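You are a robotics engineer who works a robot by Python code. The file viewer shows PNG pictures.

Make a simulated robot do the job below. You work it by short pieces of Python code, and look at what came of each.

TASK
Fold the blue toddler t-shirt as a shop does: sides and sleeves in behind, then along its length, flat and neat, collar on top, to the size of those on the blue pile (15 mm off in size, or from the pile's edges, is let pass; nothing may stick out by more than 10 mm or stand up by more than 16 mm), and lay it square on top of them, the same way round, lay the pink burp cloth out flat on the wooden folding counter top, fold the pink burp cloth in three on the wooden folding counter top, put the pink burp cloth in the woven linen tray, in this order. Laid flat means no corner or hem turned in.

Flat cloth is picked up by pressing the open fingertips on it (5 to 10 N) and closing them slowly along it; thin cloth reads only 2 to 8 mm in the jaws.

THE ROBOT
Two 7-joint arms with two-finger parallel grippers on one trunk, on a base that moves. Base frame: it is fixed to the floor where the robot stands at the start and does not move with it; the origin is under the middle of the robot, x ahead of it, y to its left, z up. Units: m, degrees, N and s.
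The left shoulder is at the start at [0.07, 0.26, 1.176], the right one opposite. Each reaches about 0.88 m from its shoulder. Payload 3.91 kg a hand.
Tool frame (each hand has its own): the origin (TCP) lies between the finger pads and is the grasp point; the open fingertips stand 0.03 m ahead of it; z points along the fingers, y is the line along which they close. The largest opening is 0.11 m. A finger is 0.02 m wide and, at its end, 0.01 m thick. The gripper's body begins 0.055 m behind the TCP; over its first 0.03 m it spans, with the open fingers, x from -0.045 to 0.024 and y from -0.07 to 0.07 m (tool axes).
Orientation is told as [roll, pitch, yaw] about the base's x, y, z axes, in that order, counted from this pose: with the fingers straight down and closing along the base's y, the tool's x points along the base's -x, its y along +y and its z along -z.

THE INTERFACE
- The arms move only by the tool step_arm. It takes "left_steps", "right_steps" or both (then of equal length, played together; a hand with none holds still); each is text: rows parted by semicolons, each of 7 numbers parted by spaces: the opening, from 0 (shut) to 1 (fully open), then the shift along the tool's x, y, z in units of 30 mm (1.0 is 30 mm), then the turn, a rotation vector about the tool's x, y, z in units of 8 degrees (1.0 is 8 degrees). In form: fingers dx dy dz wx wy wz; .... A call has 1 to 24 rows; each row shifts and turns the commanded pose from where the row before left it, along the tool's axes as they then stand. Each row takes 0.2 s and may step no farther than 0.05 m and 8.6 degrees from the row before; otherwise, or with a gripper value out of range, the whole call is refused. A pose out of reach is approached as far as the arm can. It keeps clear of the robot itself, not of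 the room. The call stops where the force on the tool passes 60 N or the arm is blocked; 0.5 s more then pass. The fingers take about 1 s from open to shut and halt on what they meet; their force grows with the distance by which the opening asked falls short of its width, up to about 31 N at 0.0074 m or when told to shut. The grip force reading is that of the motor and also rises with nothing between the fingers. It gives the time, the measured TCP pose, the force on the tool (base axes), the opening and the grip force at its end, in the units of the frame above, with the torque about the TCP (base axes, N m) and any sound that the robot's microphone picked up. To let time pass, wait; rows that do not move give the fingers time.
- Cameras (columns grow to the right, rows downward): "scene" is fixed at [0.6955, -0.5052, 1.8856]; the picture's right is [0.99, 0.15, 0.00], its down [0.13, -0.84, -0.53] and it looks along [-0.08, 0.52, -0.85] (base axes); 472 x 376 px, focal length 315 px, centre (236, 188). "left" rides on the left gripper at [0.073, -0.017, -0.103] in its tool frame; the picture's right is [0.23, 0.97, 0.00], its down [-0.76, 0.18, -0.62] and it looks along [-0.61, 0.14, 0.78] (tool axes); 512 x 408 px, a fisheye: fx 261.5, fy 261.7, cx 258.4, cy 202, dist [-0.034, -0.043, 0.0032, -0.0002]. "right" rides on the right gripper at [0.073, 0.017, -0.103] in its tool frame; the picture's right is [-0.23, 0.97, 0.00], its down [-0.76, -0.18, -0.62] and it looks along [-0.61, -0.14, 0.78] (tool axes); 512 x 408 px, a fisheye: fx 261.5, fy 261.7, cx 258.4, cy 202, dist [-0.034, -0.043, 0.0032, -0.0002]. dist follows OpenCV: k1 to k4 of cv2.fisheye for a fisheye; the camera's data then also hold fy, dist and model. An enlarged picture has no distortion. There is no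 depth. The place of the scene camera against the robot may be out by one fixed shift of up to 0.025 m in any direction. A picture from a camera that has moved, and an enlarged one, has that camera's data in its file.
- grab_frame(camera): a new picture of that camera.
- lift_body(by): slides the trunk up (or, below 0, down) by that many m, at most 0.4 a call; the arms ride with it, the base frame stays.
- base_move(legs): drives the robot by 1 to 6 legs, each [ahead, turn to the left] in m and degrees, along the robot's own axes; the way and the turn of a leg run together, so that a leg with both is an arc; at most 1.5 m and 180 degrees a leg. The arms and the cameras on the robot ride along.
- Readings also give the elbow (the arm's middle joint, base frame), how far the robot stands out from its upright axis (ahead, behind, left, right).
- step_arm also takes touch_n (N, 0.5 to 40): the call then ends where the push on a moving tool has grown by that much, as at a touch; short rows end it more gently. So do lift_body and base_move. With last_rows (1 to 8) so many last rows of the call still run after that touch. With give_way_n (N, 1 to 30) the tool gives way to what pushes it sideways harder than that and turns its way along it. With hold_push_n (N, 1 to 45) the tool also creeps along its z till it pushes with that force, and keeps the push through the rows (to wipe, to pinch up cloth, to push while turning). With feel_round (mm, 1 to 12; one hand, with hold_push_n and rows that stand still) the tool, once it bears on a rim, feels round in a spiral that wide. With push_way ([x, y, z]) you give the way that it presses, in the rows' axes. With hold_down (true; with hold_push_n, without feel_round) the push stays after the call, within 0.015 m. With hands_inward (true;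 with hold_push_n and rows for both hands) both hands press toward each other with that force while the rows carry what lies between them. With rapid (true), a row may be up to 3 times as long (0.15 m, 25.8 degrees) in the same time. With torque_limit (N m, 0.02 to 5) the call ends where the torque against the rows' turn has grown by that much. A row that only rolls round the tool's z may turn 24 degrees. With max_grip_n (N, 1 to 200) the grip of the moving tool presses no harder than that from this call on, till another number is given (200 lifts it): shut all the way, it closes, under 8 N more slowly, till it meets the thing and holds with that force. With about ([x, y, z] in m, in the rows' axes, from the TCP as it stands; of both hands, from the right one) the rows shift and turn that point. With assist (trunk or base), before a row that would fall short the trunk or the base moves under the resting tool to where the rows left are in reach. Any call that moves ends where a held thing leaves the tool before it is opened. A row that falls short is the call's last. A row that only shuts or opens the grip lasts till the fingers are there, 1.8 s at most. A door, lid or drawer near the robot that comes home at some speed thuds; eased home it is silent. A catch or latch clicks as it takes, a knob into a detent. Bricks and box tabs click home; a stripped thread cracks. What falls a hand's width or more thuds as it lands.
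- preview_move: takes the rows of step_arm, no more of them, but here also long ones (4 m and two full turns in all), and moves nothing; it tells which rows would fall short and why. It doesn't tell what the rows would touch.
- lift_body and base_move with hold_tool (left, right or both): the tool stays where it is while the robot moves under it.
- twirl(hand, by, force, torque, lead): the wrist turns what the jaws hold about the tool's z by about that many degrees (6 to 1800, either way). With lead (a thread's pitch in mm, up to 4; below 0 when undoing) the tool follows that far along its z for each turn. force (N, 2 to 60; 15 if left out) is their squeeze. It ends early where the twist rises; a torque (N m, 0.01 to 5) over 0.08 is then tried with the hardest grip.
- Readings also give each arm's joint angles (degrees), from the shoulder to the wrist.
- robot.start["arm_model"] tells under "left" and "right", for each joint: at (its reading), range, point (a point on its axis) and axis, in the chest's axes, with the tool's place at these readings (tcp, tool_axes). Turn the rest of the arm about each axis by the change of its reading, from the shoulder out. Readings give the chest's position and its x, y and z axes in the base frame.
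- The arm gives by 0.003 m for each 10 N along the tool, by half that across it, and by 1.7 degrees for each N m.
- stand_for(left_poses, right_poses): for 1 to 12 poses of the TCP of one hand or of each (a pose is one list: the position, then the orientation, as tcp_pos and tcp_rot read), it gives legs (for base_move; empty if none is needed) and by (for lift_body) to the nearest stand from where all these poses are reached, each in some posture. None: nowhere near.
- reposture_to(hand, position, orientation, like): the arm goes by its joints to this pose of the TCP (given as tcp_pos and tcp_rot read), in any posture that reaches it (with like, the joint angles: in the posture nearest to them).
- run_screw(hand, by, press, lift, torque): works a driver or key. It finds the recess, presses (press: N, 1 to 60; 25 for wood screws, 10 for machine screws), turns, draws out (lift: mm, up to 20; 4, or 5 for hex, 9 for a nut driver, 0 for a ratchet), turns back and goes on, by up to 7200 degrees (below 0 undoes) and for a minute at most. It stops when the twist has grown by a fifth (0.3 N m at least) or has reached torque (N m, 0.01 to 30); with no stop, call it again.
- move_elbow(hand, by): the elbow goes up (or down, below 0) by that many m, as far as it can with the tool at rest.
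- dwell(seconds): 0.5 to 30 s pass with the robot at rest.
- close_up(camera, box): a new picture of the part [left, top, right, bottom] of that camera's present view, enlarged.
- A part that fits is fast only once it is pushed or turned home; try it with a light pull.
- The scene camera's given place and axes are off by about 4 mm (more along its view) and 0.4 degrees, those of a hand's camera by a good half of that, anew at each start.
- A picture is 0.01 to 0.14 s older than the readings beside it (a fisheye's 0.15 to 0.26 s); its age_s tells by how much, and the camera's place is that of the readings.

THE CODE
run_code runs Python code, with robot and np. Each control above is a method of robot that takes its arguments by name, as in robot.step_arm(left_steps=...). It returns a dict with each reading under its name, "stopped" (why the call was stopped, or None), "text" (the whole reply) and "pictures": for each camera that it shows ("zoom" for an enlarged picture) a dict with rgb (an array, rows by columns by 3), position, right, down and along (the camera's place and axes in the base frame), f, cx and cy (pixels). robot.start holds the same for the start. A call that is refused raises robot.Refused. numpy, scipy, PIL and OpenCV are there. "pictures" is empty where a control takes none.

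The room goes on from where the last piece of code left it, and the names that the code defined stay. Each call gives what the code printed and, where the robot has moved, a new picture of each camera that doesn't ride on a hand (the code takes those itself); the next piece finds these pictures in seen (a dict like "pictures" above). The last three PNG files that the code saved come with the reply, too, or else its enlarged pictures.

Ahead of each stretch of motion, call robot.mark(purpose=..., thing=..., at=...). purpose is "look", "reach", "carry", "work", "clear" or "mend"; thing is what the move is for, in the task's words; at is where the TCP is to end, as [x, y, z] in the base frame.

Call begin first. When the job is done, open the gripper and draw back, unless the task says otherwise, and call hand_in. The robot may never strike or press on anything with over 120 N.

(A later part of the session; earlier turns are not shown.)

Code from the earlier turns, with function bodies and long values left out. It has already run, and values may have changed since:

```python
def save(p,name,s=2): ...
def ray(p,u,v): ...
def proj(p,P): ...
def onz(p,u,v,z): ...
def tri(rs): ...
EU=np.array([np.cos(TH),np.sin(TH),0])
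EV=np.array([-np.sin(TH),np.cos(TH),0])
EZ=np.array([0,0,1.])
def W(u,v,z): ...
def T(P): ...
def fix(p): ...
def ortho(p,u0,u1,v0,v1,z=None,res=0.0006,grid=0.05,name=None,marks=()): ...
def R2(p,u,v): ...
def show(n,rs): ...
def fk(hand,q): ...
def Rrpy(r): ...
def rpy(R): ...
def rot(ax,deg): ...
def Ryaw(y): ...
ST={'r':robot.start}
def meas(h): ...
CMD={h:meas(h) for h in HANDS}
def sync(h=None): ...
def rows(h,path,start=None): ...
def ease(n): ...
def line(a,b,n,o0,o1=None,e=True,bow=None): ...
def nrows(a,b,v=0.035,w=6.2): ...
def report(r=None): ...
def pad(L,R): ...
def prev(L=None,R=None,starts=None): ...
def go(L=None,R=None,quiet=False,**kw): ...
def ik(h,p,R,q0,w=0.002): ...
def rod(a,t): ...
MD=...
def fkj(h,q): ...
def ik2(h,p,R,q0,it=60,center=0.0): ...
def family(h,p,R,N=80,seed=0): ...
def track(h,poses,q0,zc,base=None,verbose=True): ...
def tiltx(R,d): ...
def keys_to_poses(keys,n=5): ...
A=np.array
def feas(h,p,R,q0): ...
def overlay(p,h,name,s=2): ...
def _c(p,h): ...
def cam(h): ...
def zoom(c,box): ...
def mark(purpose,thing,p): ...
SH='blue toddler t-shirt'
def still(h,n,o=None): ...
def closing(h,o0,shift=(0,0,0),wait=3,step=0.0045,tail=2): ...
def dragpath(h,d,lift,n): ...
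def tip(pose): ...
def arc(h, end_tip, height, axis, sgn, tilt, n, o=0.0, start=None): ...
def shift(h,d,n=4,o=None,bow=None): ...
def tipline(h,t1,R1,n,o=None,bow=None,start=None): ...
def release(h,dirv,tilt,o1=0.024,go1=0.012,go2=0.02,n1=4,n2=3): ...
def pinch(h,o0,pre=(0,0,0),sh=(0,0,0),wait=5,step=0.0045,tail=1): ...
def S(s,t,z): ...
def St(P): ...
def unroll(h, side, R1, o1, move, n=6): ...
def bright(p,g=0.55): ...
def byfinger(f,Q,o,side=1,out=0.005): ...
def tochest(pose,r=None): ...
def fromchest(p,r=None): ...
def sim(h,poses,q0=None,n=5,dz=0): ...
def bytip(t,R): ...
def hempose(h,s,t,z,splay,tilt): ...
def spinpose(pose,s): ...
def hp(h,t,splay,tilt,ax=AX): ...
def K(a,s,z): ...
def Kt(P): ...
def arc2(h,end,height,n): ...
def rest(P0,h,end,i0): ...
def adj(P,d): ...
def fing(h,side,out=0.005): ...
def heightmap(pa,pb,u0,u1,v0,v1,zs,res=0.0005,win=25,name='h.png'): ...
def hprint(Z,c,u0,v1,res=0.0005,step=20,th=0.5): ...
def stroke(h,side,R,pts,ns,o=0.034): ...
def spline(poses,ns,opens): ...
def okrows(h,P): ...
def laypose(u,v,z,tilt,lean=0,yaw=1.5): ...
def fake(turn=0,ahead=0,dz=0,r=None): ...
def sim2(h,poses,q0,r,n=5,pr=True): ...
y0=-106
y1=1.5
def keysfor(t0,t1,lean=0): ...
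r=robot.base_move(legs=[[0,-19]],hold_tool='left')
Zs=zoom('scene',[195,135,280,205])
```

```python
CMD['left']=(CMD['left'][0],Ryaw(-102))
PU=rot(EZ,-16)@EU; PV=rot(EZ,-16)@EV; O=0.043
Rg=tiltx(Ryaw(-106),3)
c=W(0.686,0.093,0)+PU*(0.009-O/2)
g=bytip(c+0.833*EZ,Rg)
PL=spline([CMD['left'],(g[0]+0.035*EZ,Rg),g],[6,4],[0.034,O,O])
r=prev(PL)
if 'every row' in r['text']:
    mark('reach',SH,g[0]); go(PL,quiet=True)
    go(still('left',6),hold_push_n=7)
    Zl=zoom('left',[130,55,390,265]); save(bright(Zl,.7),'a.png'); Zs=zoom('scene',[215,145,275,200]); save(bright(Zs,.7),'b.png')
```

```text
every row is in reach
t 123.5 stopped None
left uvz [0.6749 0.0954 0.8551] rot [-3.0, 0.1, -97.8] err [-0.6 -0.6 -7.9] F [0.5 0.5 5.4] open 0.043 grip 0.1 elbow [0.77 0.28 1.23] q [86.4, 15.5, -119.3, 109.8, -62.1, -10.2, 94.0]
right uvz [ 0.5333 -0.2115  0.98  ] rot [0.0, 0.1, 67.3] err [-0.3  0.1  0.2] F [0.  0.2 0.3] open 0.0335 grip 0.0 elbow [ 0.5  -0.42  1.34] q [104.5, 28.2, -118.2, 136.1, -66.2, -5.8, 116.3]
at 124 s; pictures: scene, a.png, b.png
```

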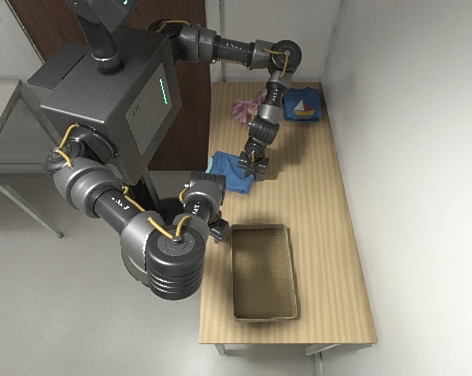

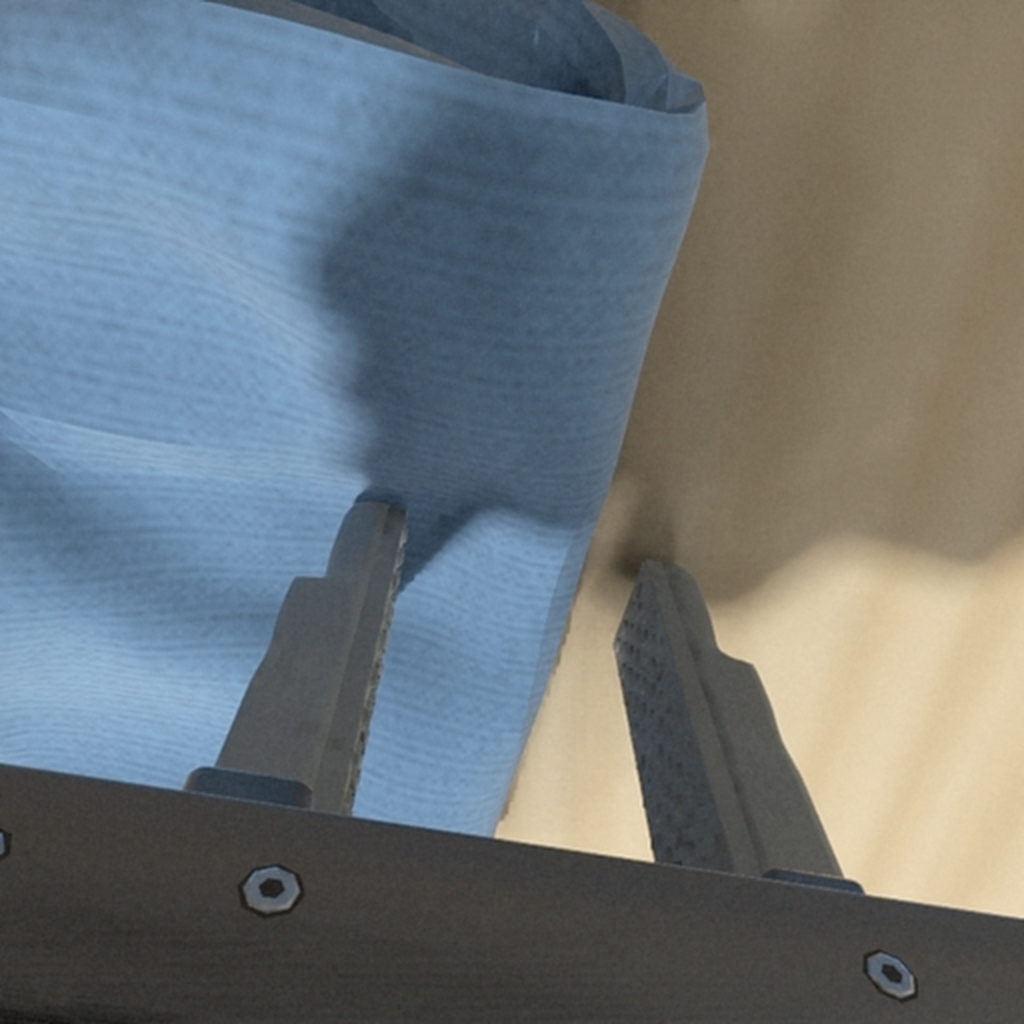

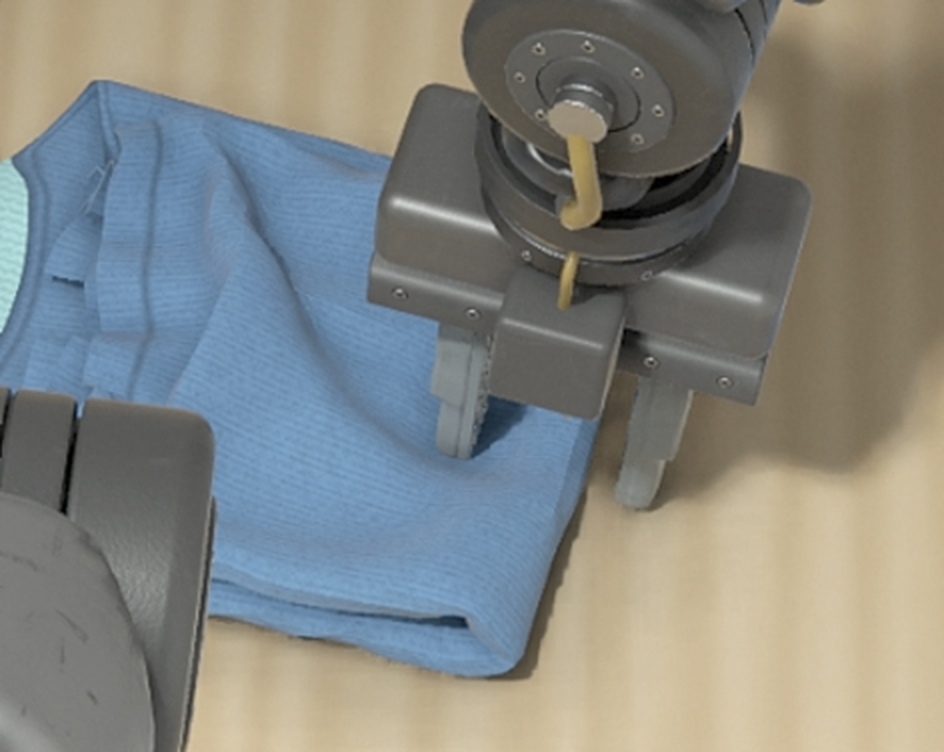

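```python
sync('left'); CMD['left']=(CMD['left'][0],Rg)
mark('work',SH,CMD['left'][0])
r=go(pinch('left',O,(0,0,0),-PU*0.008,wait=2,tail=2),hold_push_n=7)
Zl=zoom('left',[130,55,390,265]); save(bright(Zl,.7),'a.png'); Zs=zoom('scene',[215,145,275,200]); save(bright(Zs,.7),'b.png')
```

```text
t 128.3 stopped None
left uvz [0.6674 0.0978 0.8552] rot [-2.9, -0.3, -97.6] err [0.2 0.1 0.1] F [ 0.9 -0.8  6.4] open 0.0043 grip 31.2 elbow [0.77 0.28 1.23] q [86.0, 15.8, -119.1, 111.5, -62.3, -11.4, 95.3]
right uvz [ 0.5332 -0.2117  0.98  ] rot [0.0, 0.1, 67.3] err [-0.3 -0.1  0.2] F [-0.1  0.2  0.3] open 0.0335 grip 0.0 elbow [ 0.5  -0.42  1.34] q [104.5, 28.2, -118.2, 136.1, -66.2, -5.7, 116.3]
at 128 s; pictures: scene, a.png, b.png
```

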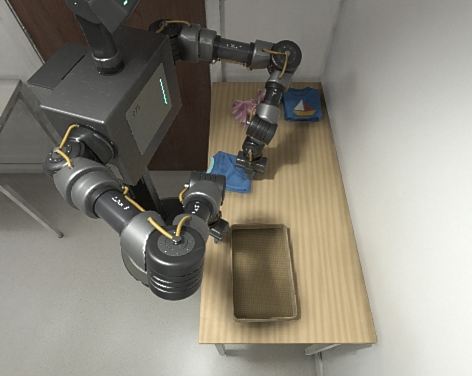

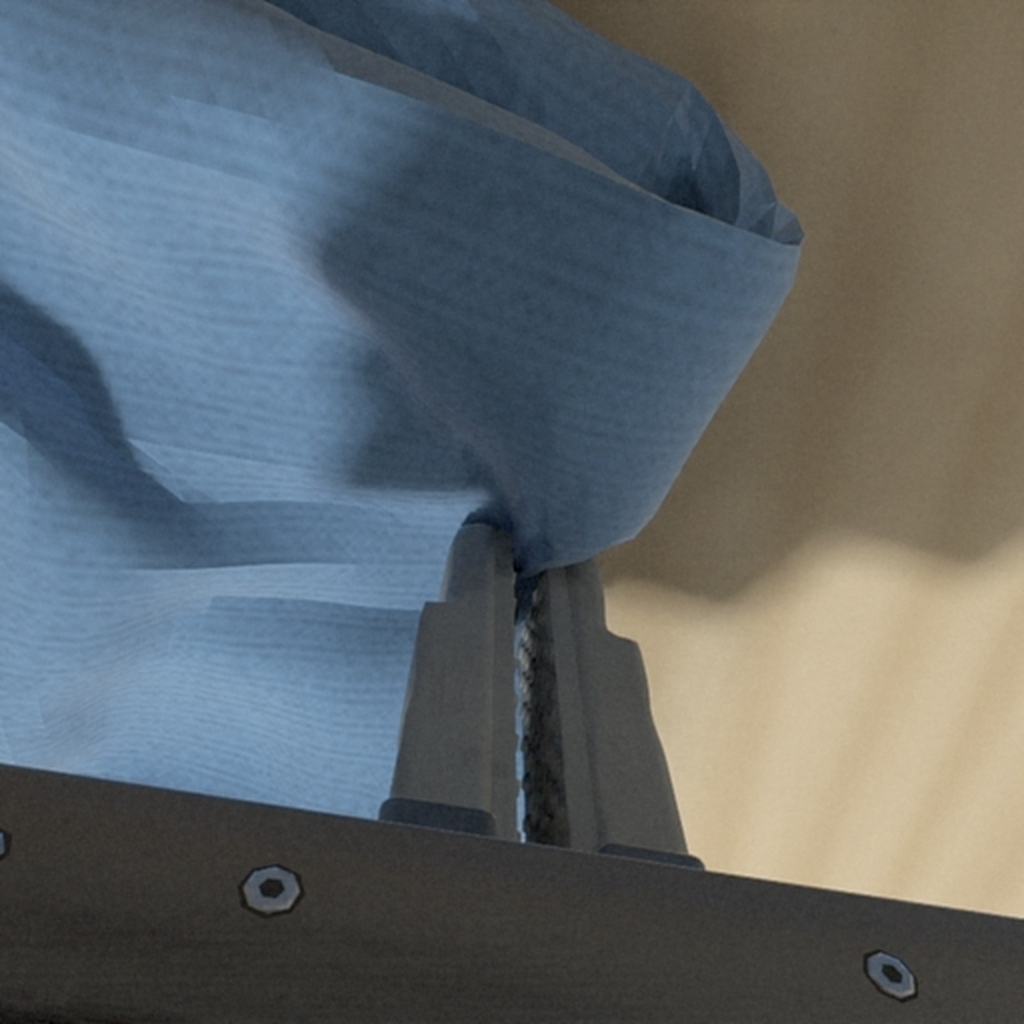

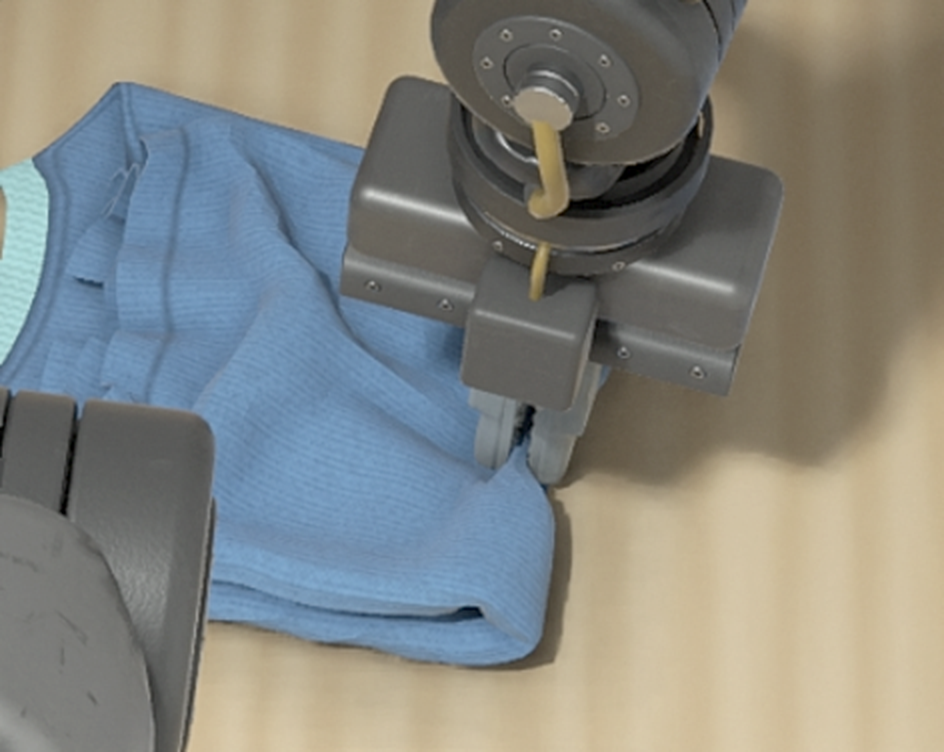

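```python
sync('left'); CMD['left']=(CMD['left'][0]-0.002*EZ,Rg)
t0=tip(CMD['left'])
PL=tipline('left',t0+0.09*EZ-0.012*PU,tiltx(Ryaw(-106),8),8)
mark('carry',SH,W(0.926,0.425,0.88)); prev(PL); go(PL)
Zl=zoom('left',[100,40,420,280]); save(bright(Zl,.7),'a.png'); Zs=zoom('scene',[200,135,280,205]); save(bright(Zs,.7),'b.png')
Zr=zoom('right',[60,120,300,300]); save(bright(Zr,.7),'c.png')
```

```text
every row is in reach
t 130.4 stopped None
left uvz [0.6578 0.1006 0.9429] rot [-7.9, 0.0, -97.5] err [-0.6  0.3 -0. ] F [-0.3  0.1 -0.5] open 0.0043 grip 30.6 elbow [0.77 0.29 1.3 ] q [95.7, 17.8, -112.9, 119.2, -67.2, 2.4, 101.6]
right uvz [ 0.5335 -0.2117  0.9798] rot [0.0, 0.1, 67.3] err [0. 0. 0.] F [-0.3  0.   0.3] open 0.0335 grip 0.1 elbow [ 0.5  -0.42  1.34] q [104.7, 28.3, -118.1, 136.1, -66.2, -5.6, 116.4]
at 130 s; pictures: scene, a.png, b.png, c.png
```

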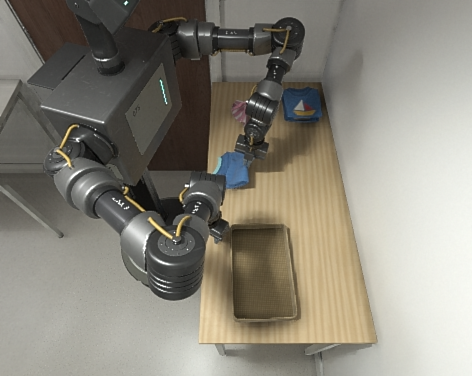

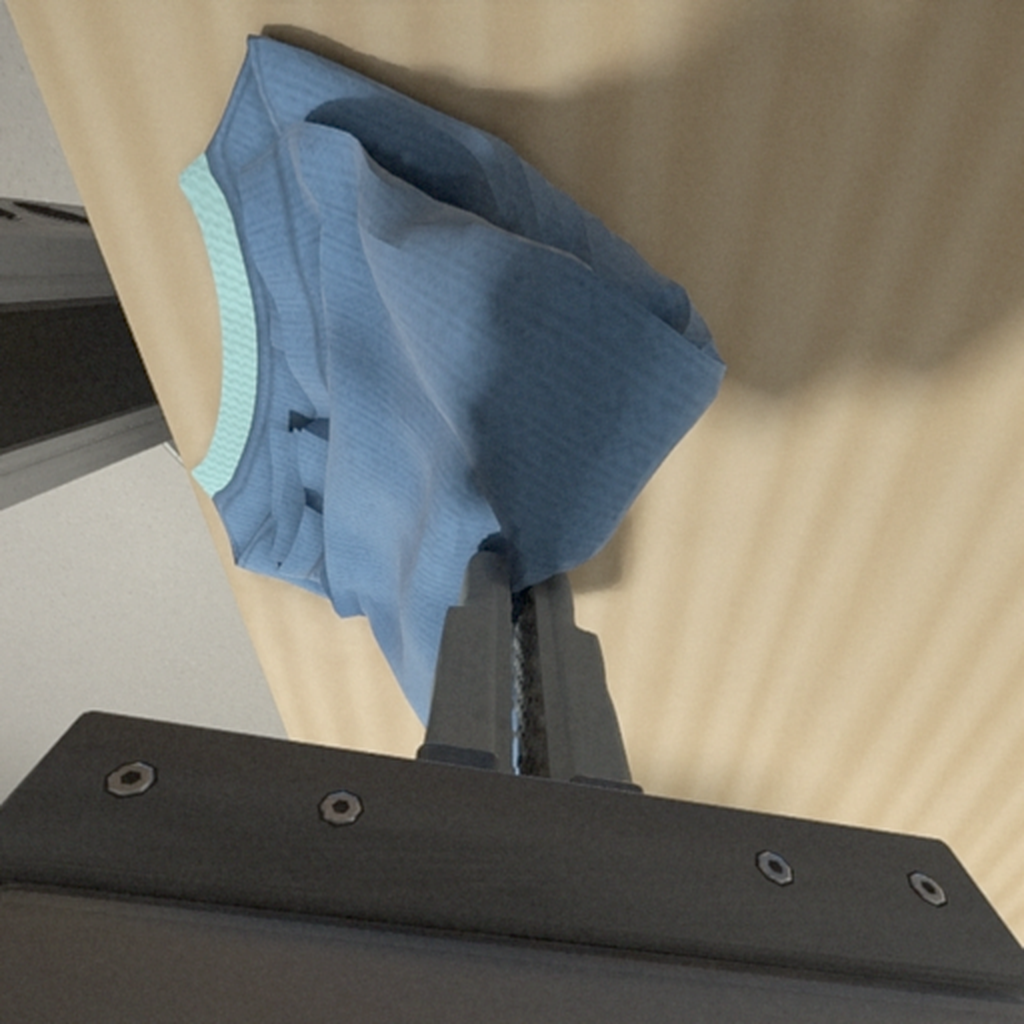

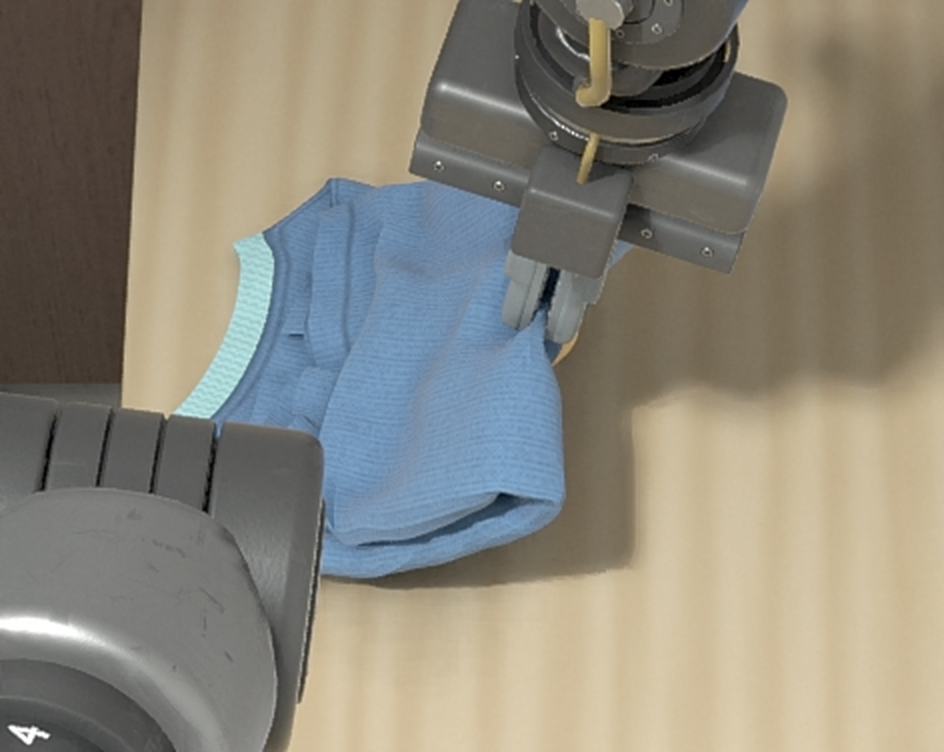

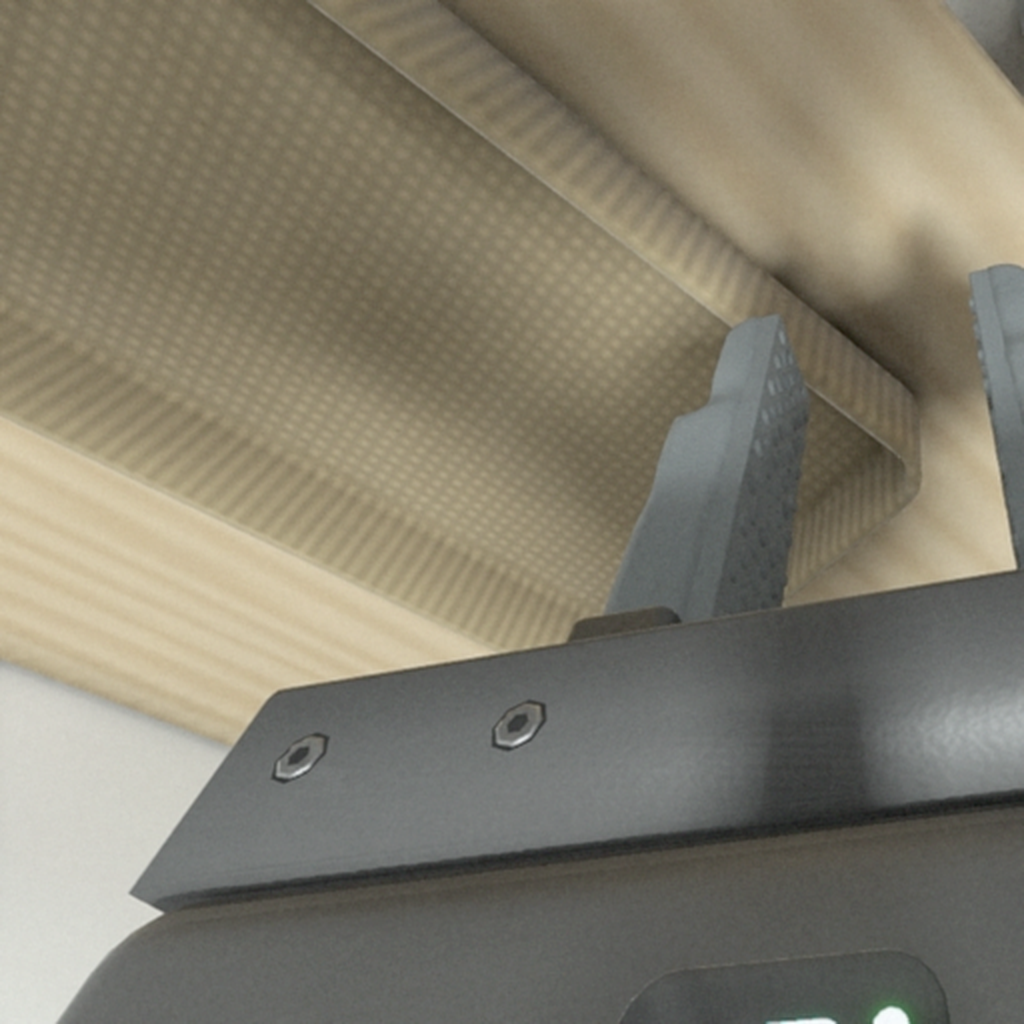

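```python
t0=tip(CMD['left'])
PL=tipline('left',W(0.635,0.115,1.045),tiltx(Ryaw(-104),14),10)
r=prev(PL)
if 'every row' in r['text']:
    go(PL)
    Zl=zoom('left',[100,40,420,280]); save(bright(Zl,.7),'a.png'); Zs=zoom('scene',[200,115,280,190]); save(bright(Zs,.7),'b.png')
```

```text
every row is in reach
t 132.9 stopped None
left uvz [0.6418 0.1136 1.0743] rot [-13.9, 0.0, -95.7] err [-0.3  0.4  0.2] F [-0.4 -0.  -0.9] open 0.0043 grip 31.3 elbow [0.75 0.33 1.39] q [110.2, 22.4, -103.6, 125.7, -70.1, 25.1, 108.1]
right uvz [ 0.5334 -0.2118  0.9799] rot [0.0, 0.1, 67.3] err [-0.1 -0.1  0.1] F [-0.4  0.2  0.1] open 0.0335 grip 0.1 elbow [ 0.5  -0.42  1.34] q [104.5, 28.2, -118.2, 136.1, -66.2, -5.7, 116.4]
at 134 s; pictures: scene, a.png, b.png
```

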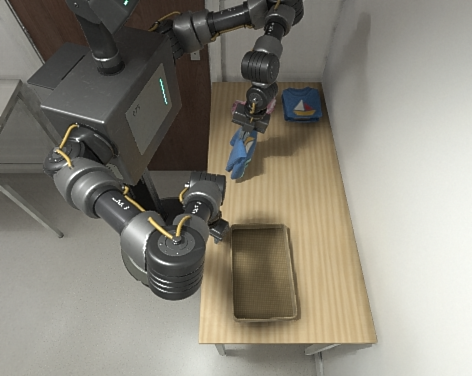

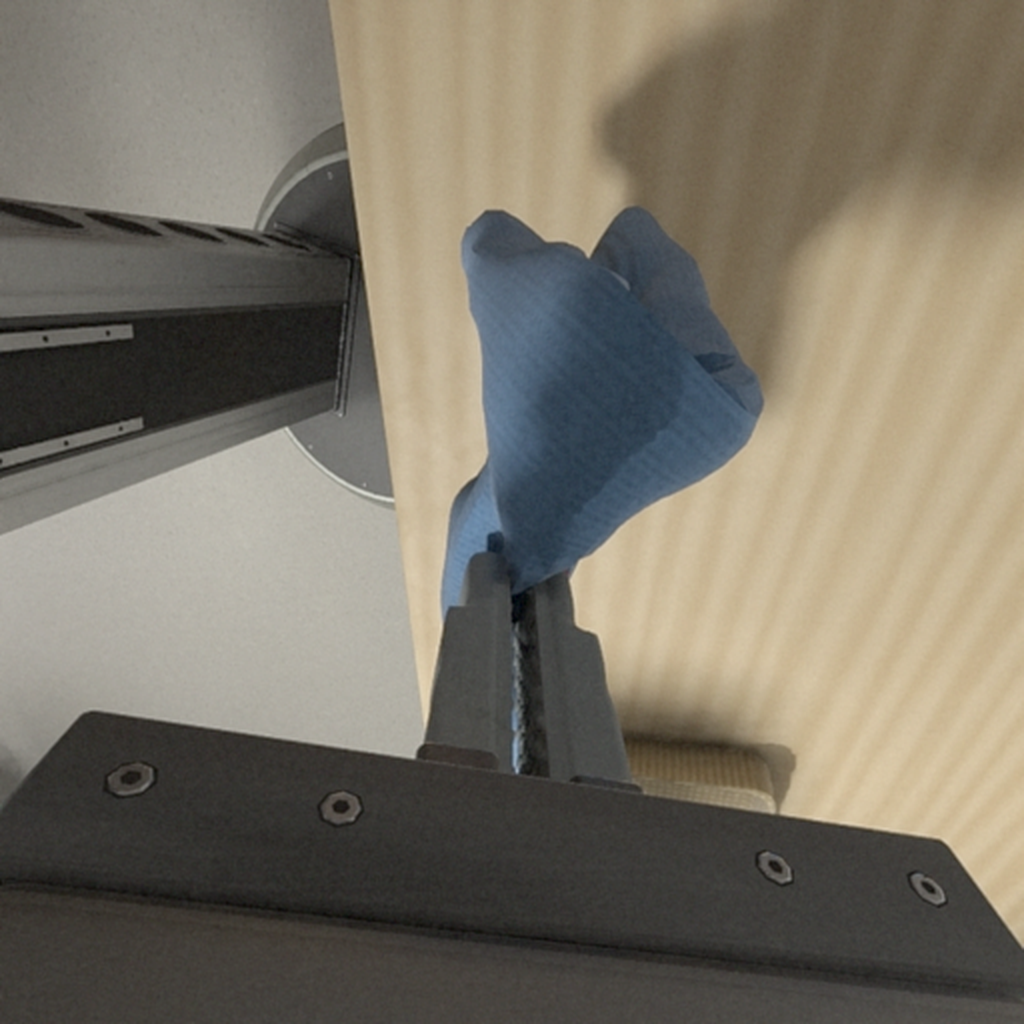

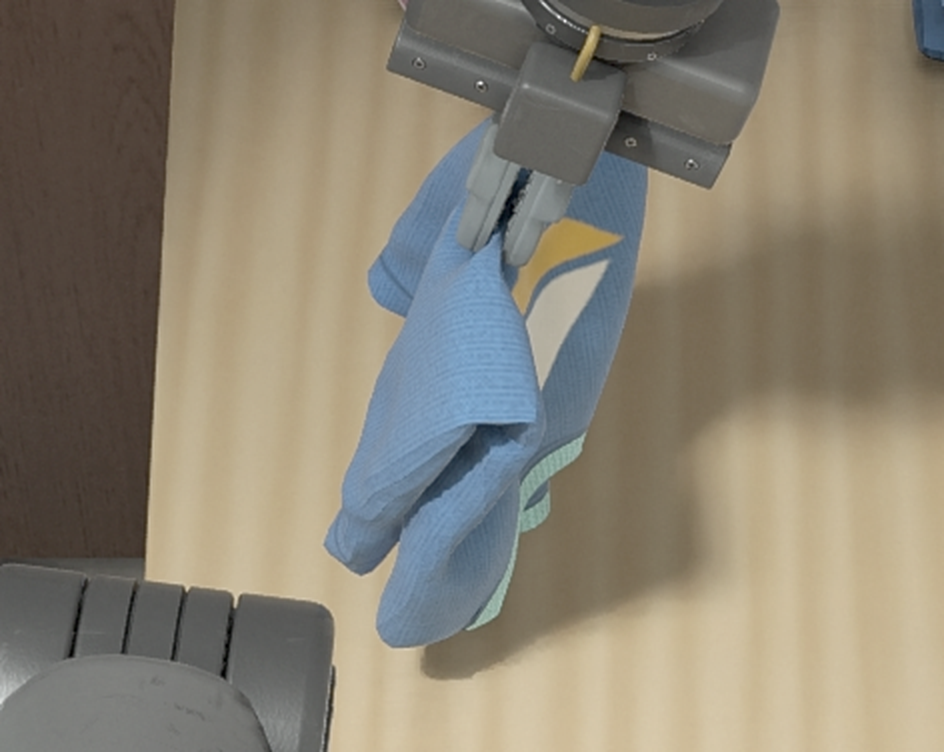

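```python
k1=bytip(W(0.75,0.20,1.085),tiltx(Ryaw(-66),14)); k2=bytip(W(0.895,0.40,1.095),tiltx(Ryaw(-18),16)); k3=laypose(0.926,0.612,1.08,22)
print(np.round(rpy(tiltx(Ryaw(1.5),22))),np.round(rpy(k3[1])))
PL=spline([CMD['left'],k1,k2,k3],[8,8,8],[0]*4); print(okrows('left',PL))
r=prev(PL)
```

```text
[-22.   0.  10.] [22.  0. 10.]
(np.float64(0.0352), np.float64(6.01))
every row is in reach
at 134 s; pictures: scene
```

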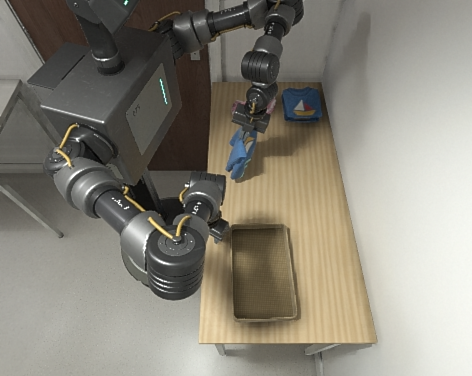

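```python
k1=bytip(W(0.75,0.20,1.085),tiltx(Ryaw(-68),3)); k2=bytip(W(0.895,0.40,1.095),tiltx(Ryaw(-24),-9)); k3=laypose(0.926,0.60,1.08,20)
PL=spline([CMD['left'],k1,k2,k3],[8,8,8],[0]*4); print(okrows('left',PL))
r=prev(PL)
if 'every row' in r['text']:
    mark('carry',SH,W(0.926,0.41,0.885)); go(PL)
    Zl=zoom('left',[100,40,420,280]); save(bright(Zl,.7),'a.png'); Zs=zoom('scene',[255,45,350,130]); save(bright(Zs,.7),'b.png')
```

```text
(np.float64(0.034), np.float64(5.69))
every row is in reach
t 139.4 stopped None
left uvz [0.9274 0.5902 1.1064] rot [19.8, -0.1, 9.9] err [ 1.1  0.5 -1.8] F [ 0.6  0.  -0.5] open 0.0042 grip 30.9 elbow [0.69 0.52 1.39] q [123.6, 50.6, -146.0, 62.7, -82.4, 13.2, 112.6]
right uvz [ 0.5335 -0.2114  0.98  ] rot [0.0, 0.1, 67.3] err [-0.1  0.3  0.2] F [-0.1  0.2  0.1] open 0.0335 grip 0.1 elbow [ 0.5  -0.42  1.34] q [104.5, 28.2, -118.2, 136.1, -66.2, -5.8, 116.3]
at 140 s; pictures: scene, a.png, b.png
```

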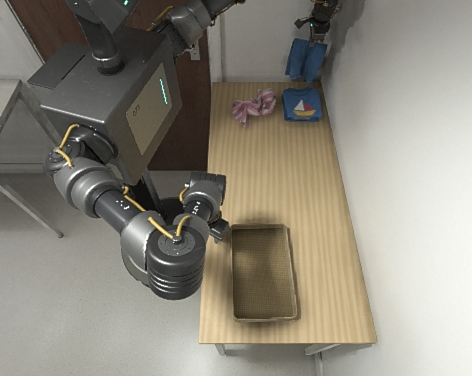

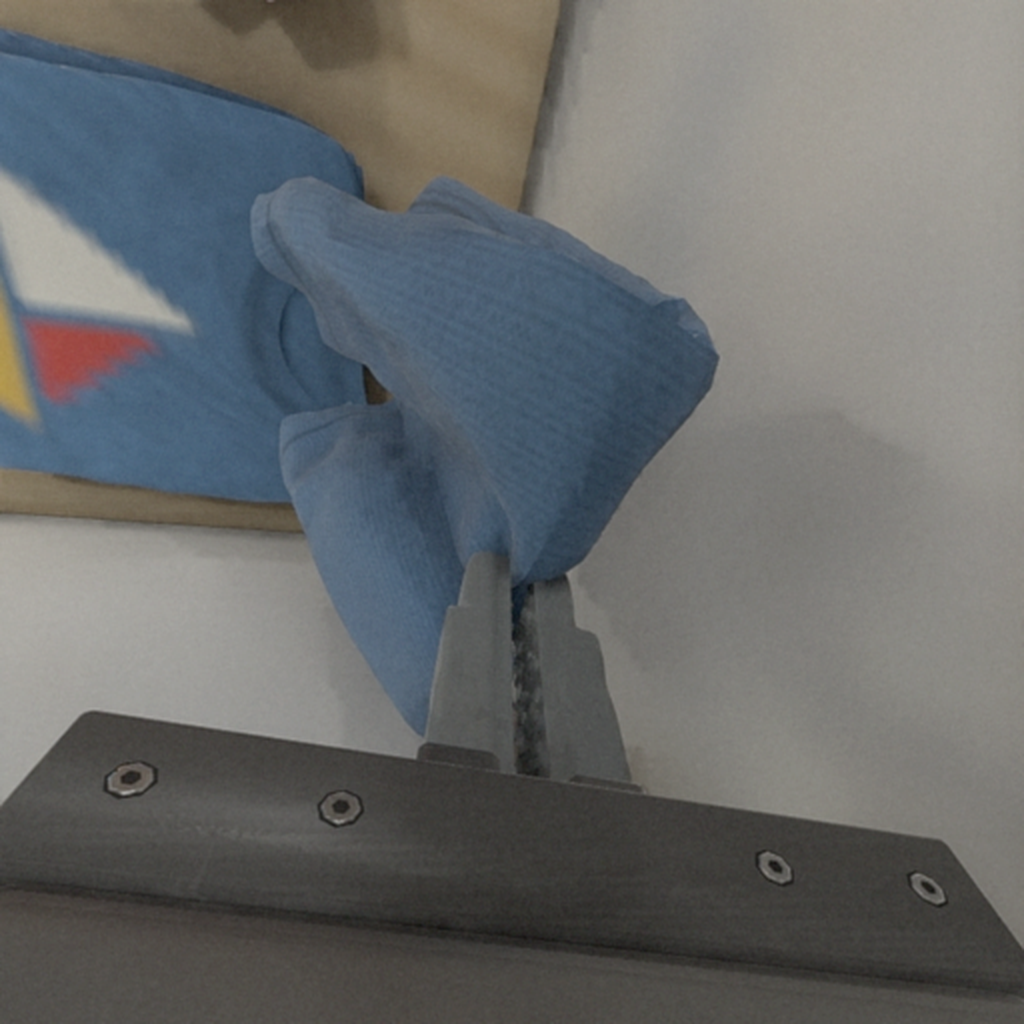

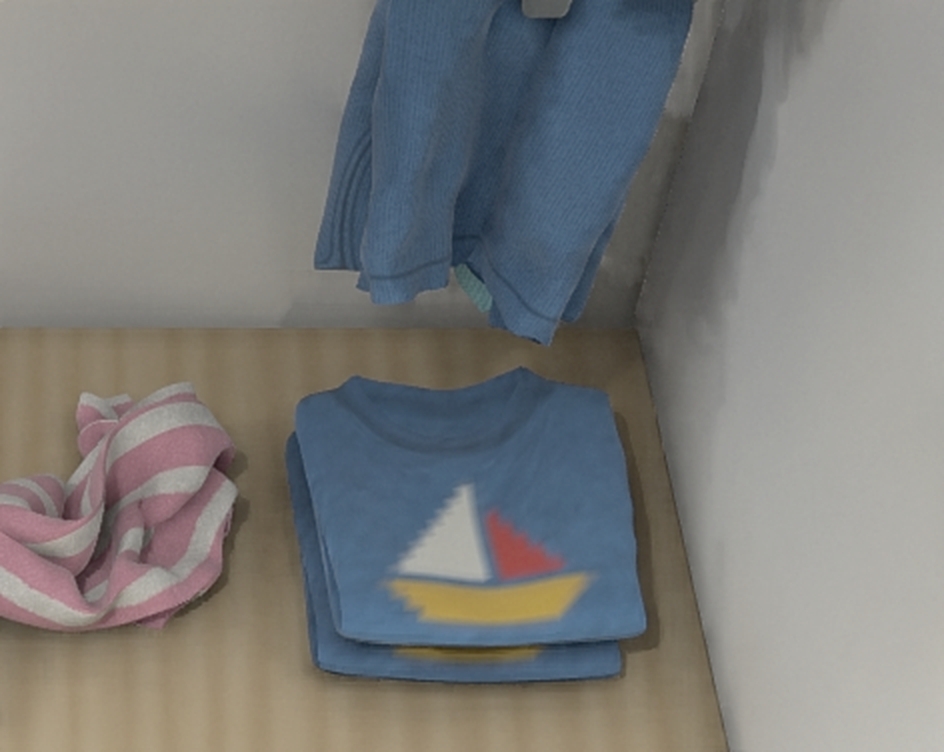

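```python
show('hem near',[R2(Zl,258,205),R2(Zs,378,302)]); show('hem far',[R2(Zl,284,420),R2(Zs,546,343)])
show('shoulder near',[R2(Zl,440,178),R2(Zs,315,268)])
show('pile sail',[R2(Zl,193,334),R2(Zs,470,484)]); show('pile red',[R2(Zl,158,346),R2(Zs,489,509)]);show('pile sail corner',[R2(Zl,17,313),R2(Zs,490,582)])
Zs2=zoom('scene',[270,15,345,90]); save(bright(Zs2,.6),'b.png')
```

```text
hem near [0.8654 0.5402 0.9519] [0.0005 0.0005]
hem far [0.9505 0.5505 0.9154] [0.0087 0.0087]
shoulder near [0.8426 0.604  0.9222] [0.0007 0.0007]
pile sail [0.926  0.5123 0.8575] [0.0001 0.0001]
pile red [0.9348 0.4967 0.8547] [0.     0.0001]
pile sail corner [0.9308 0.4437 0.8545] [0.0015 0.0015]
at 142 s; pictures: b.png
```

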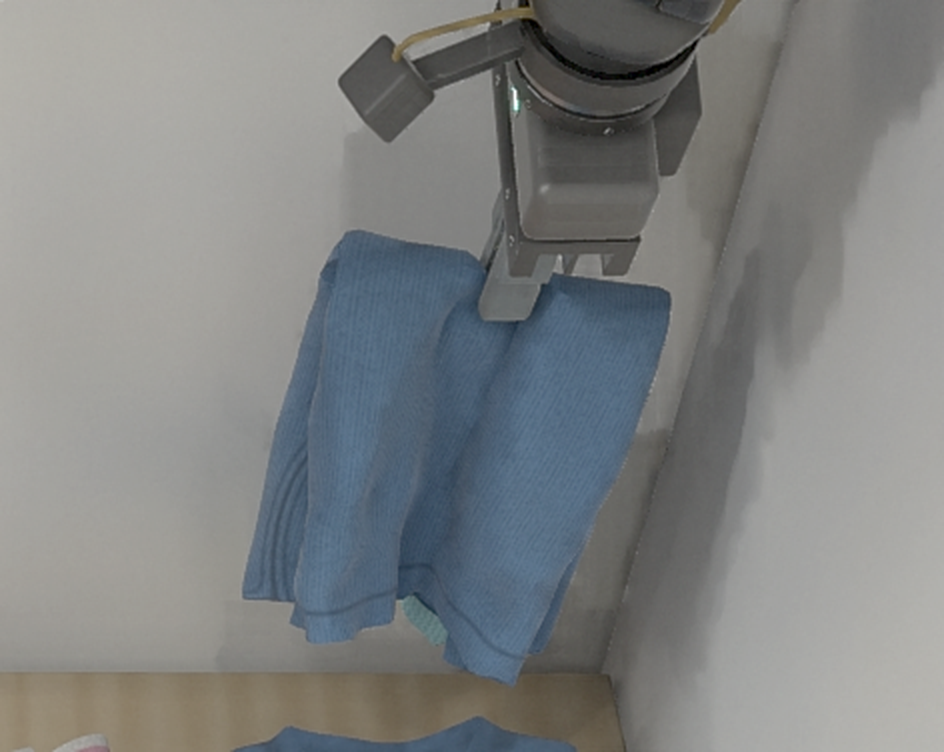

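```python
PL=spline([CMD['left'],laypose(0.926,0.641,1.045,24),laypose(0.926,0.600,1.016,28),laypose(0.926,0.545,0.972,33)],[6,6,6],[0]*4); print(okrows('left',PL))
r=prev(PL)
if 'every row' in r['text']:
    go(PL[:12])
    Zl=zoom('left',[100,40,420,280]); save(bright(Zl,.7),'a.png'); Zs=zoom('scene',[262,45,347,125]); save(bright(Zs,.6),'b.png')
```

```text
(np.float64(0.0147), np.float64(0.83))
every row is in reach
t 144.8 stopped None
left uvz [0.9275 0.5862 1.0409] rot [27.7, -0.1, 9.8] err [ 1.1  0.3 -1.6] F [0.8 0.1 0. ] open 0.0042 grip 30.7 elbow [0.71 0.51 1.36] q [114.3, 49.7, -144.1, 66.8, -78.6, 4.3, 121.5]
right uvz [ 0.5337 -0.2114  0.9799] rot [0.0, 0.1, 67.3] err [0.1 0.3 0.1] F [-0.2  0.1  0. ] open 0.0335 grip 0.1 elbow [ 0.5  -0.42  1.34] q [104.5, 28.2, -118.2, 136.1, -66.2, -5.8, 116.3]
at 146 s; pictures: scene, a.png, b.png
```

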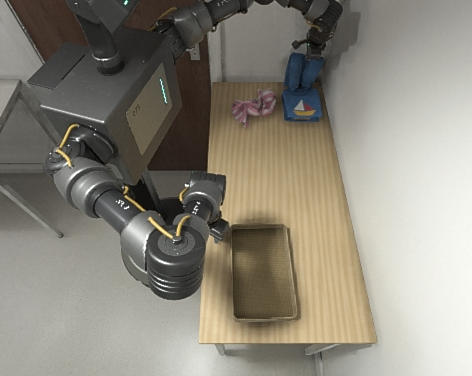

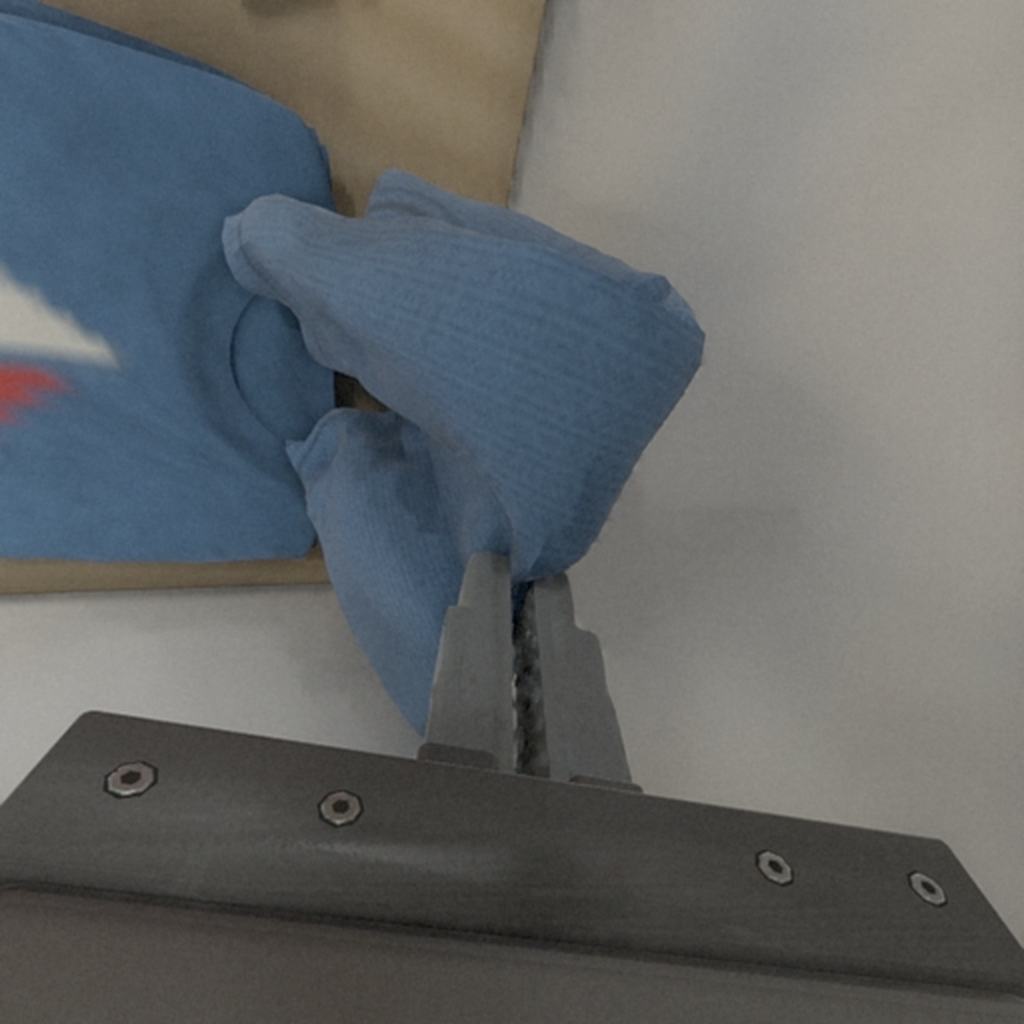

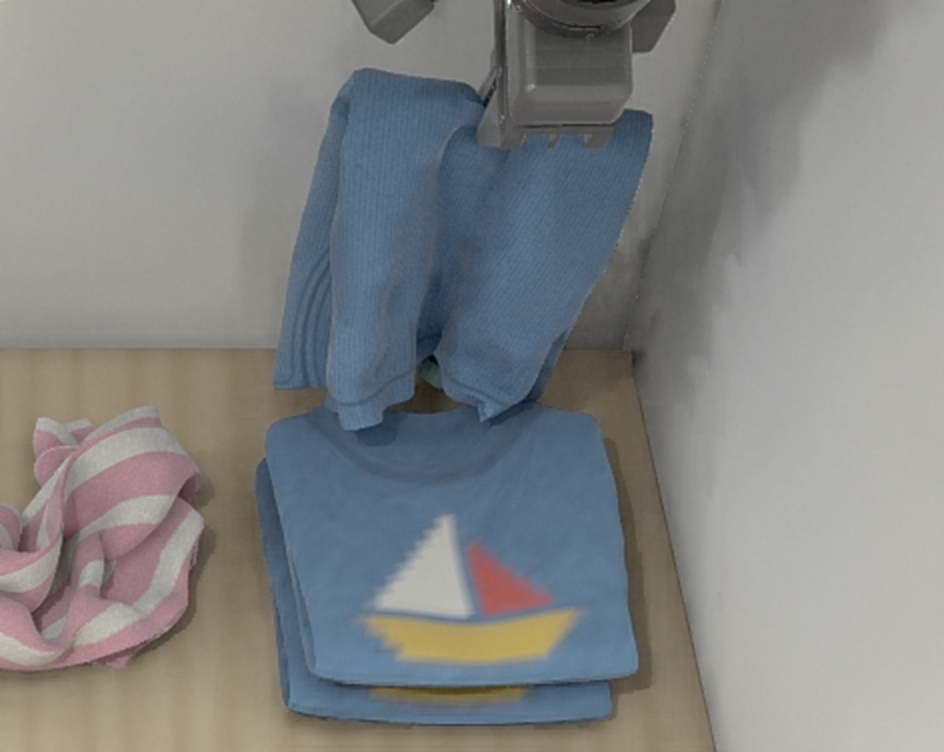

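```python
print(len(PL))
for p in PL[10:]:
    print(np.round(T(tip(p)),3), p[2])
report()
```

```text
18
[0.926 0.609 1.021] 0.0
[0.926 0.6   1.016] 0.0
[0.926 0.591 1.009] 0.0
[0.926 0.58  1.001] 0.0
[0.926 0.569 0.992] 0.0
[0.926 0.559 0.983] 0.0
[0.926 0.55  0.976] 0.0
[0.926 0.545 0.972] 0.0
t 144.8 stopped None
left uvz [0.9275 0.5862 1.0409] rot [27.7, -0.1, 9.8] err [ 1.1  0.3 -1.6] F [0.8 0.1 0. ] open 0.0042 grip 30.7 elbow [0.71 0.51 1.36] q [114.3, 49.7, -144.1, 66.8, -78.6, 4.3, 121.5]
right uvz [ 0.5337 -0.2114  0.9799] rot [0.0, 0.1, 67.3] err [0.1 0.3 0.1] F [-0.2  0.1  0. ] open 0.0335 grip 0.1 elbow [ 0.5  -0.42  1.34] q [104.5, 28.2, -118.2, 136.1, -66.2, -5.8, 116.3]
at 146 s; pictures: none, as the robot has not moved
```

```python
z=zoom('scene',[255,35,355,135]); save(z,'z.png',2)
s=cam('scene'); save(s,'s.png',2)
l=cam('left'); save(bright(l,0.7),'l.png',2)
print(z['rgb'].shape)
```

```text
(376, 472, 3)
at 146 s; pictures: z.png, s.png, l.png
```

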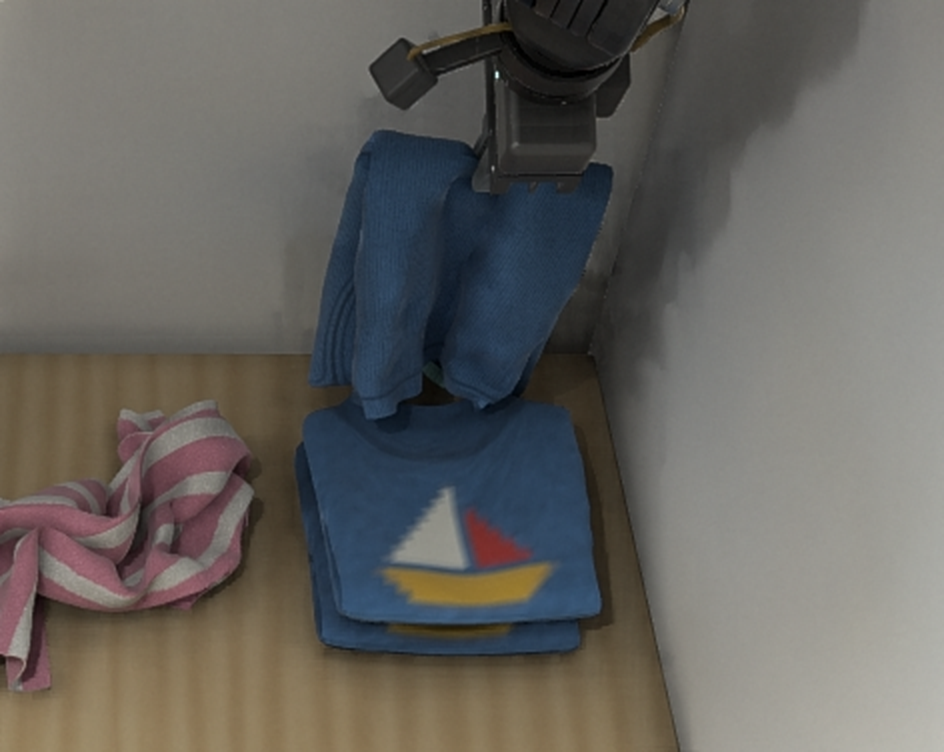

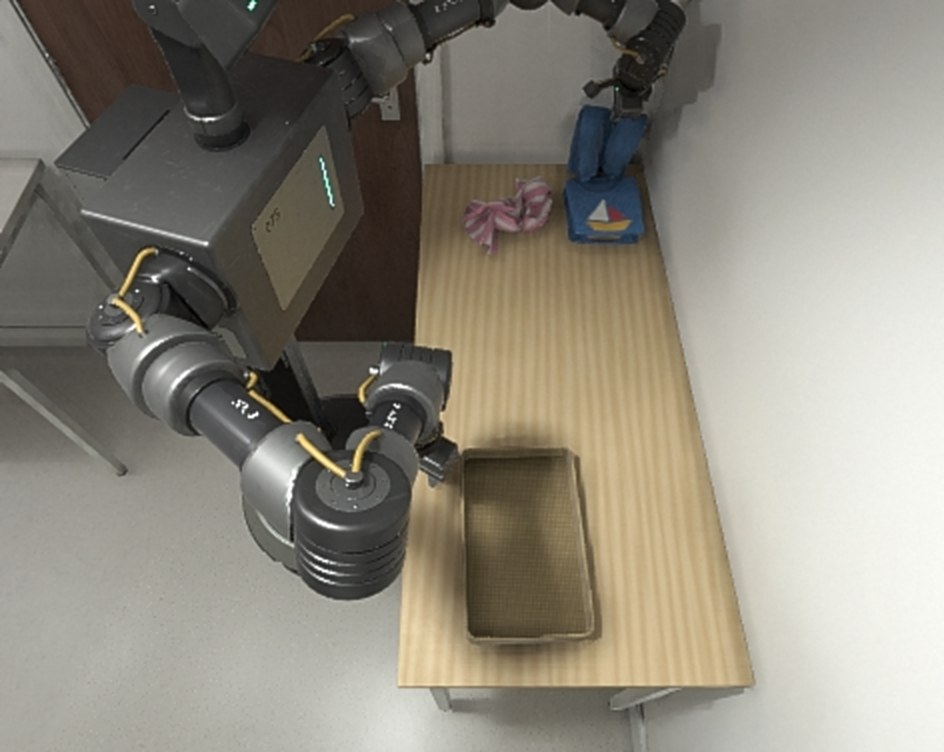

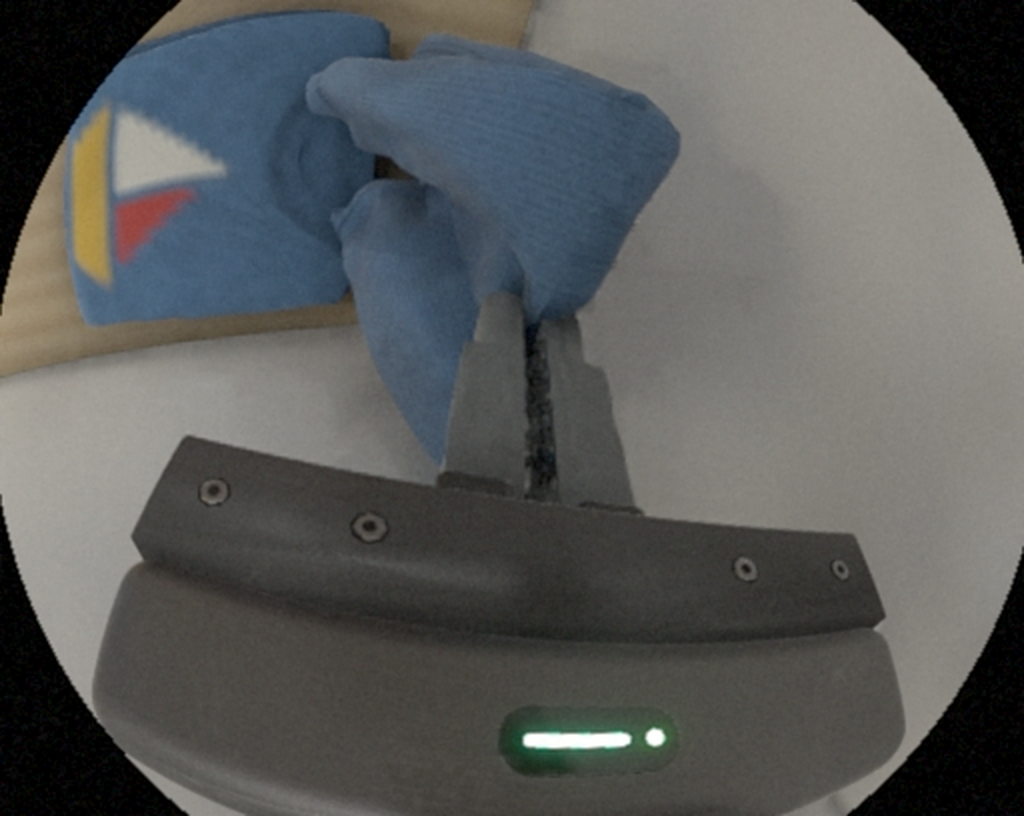

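```python
P=spline([CMD['left'],laypose(0.926,0.572,1.000,31),laypose(0.926,0.540,0.978,34)],[3,3],[0,0,0])
print(okrows('left',P)); r=prev(P)
if 'every row' in r['text']:
    mark('carry',SH,laypose(0.926,0.434,0.864,46)[0]); go(P)
z=zoom('scene',[255,45,355,135]); save(z,'z.png',2)
l=cam('left'); save(bright(l,0.7),'l.png',2)
```

```text
(np.float64(0.0155), np.float64(1.0))
every row is in reach
t 147.2 stopped None
left uvz [0.9275 0.5236 1.0009] rot [33.6, 0.1, 10.0] err [ 1.   0.4 -2. ] F [ 0.7 -0.  -0.5] open 0.0042 grip 31.2 elbow [0.74 0.46 1.33] q [106.3, 42.1, -140.9, 70.0, -80.5, 0.9, 134.1]
right uvz [ 0.5337 -0.2113  0.98  ] rot [0.0, 0.1, 67.3] err [0.2 0.4 0.2] F [-0.2  0.2  0.2] open 0.0335 grip 0.0 elbow [ 0.5  -0.42  1.34] q [104.5, 28.2, -118.2, 136.1, -66.2, -5.8, 116.3]
at 147 s; pictures: scene, z.png, l.png
```

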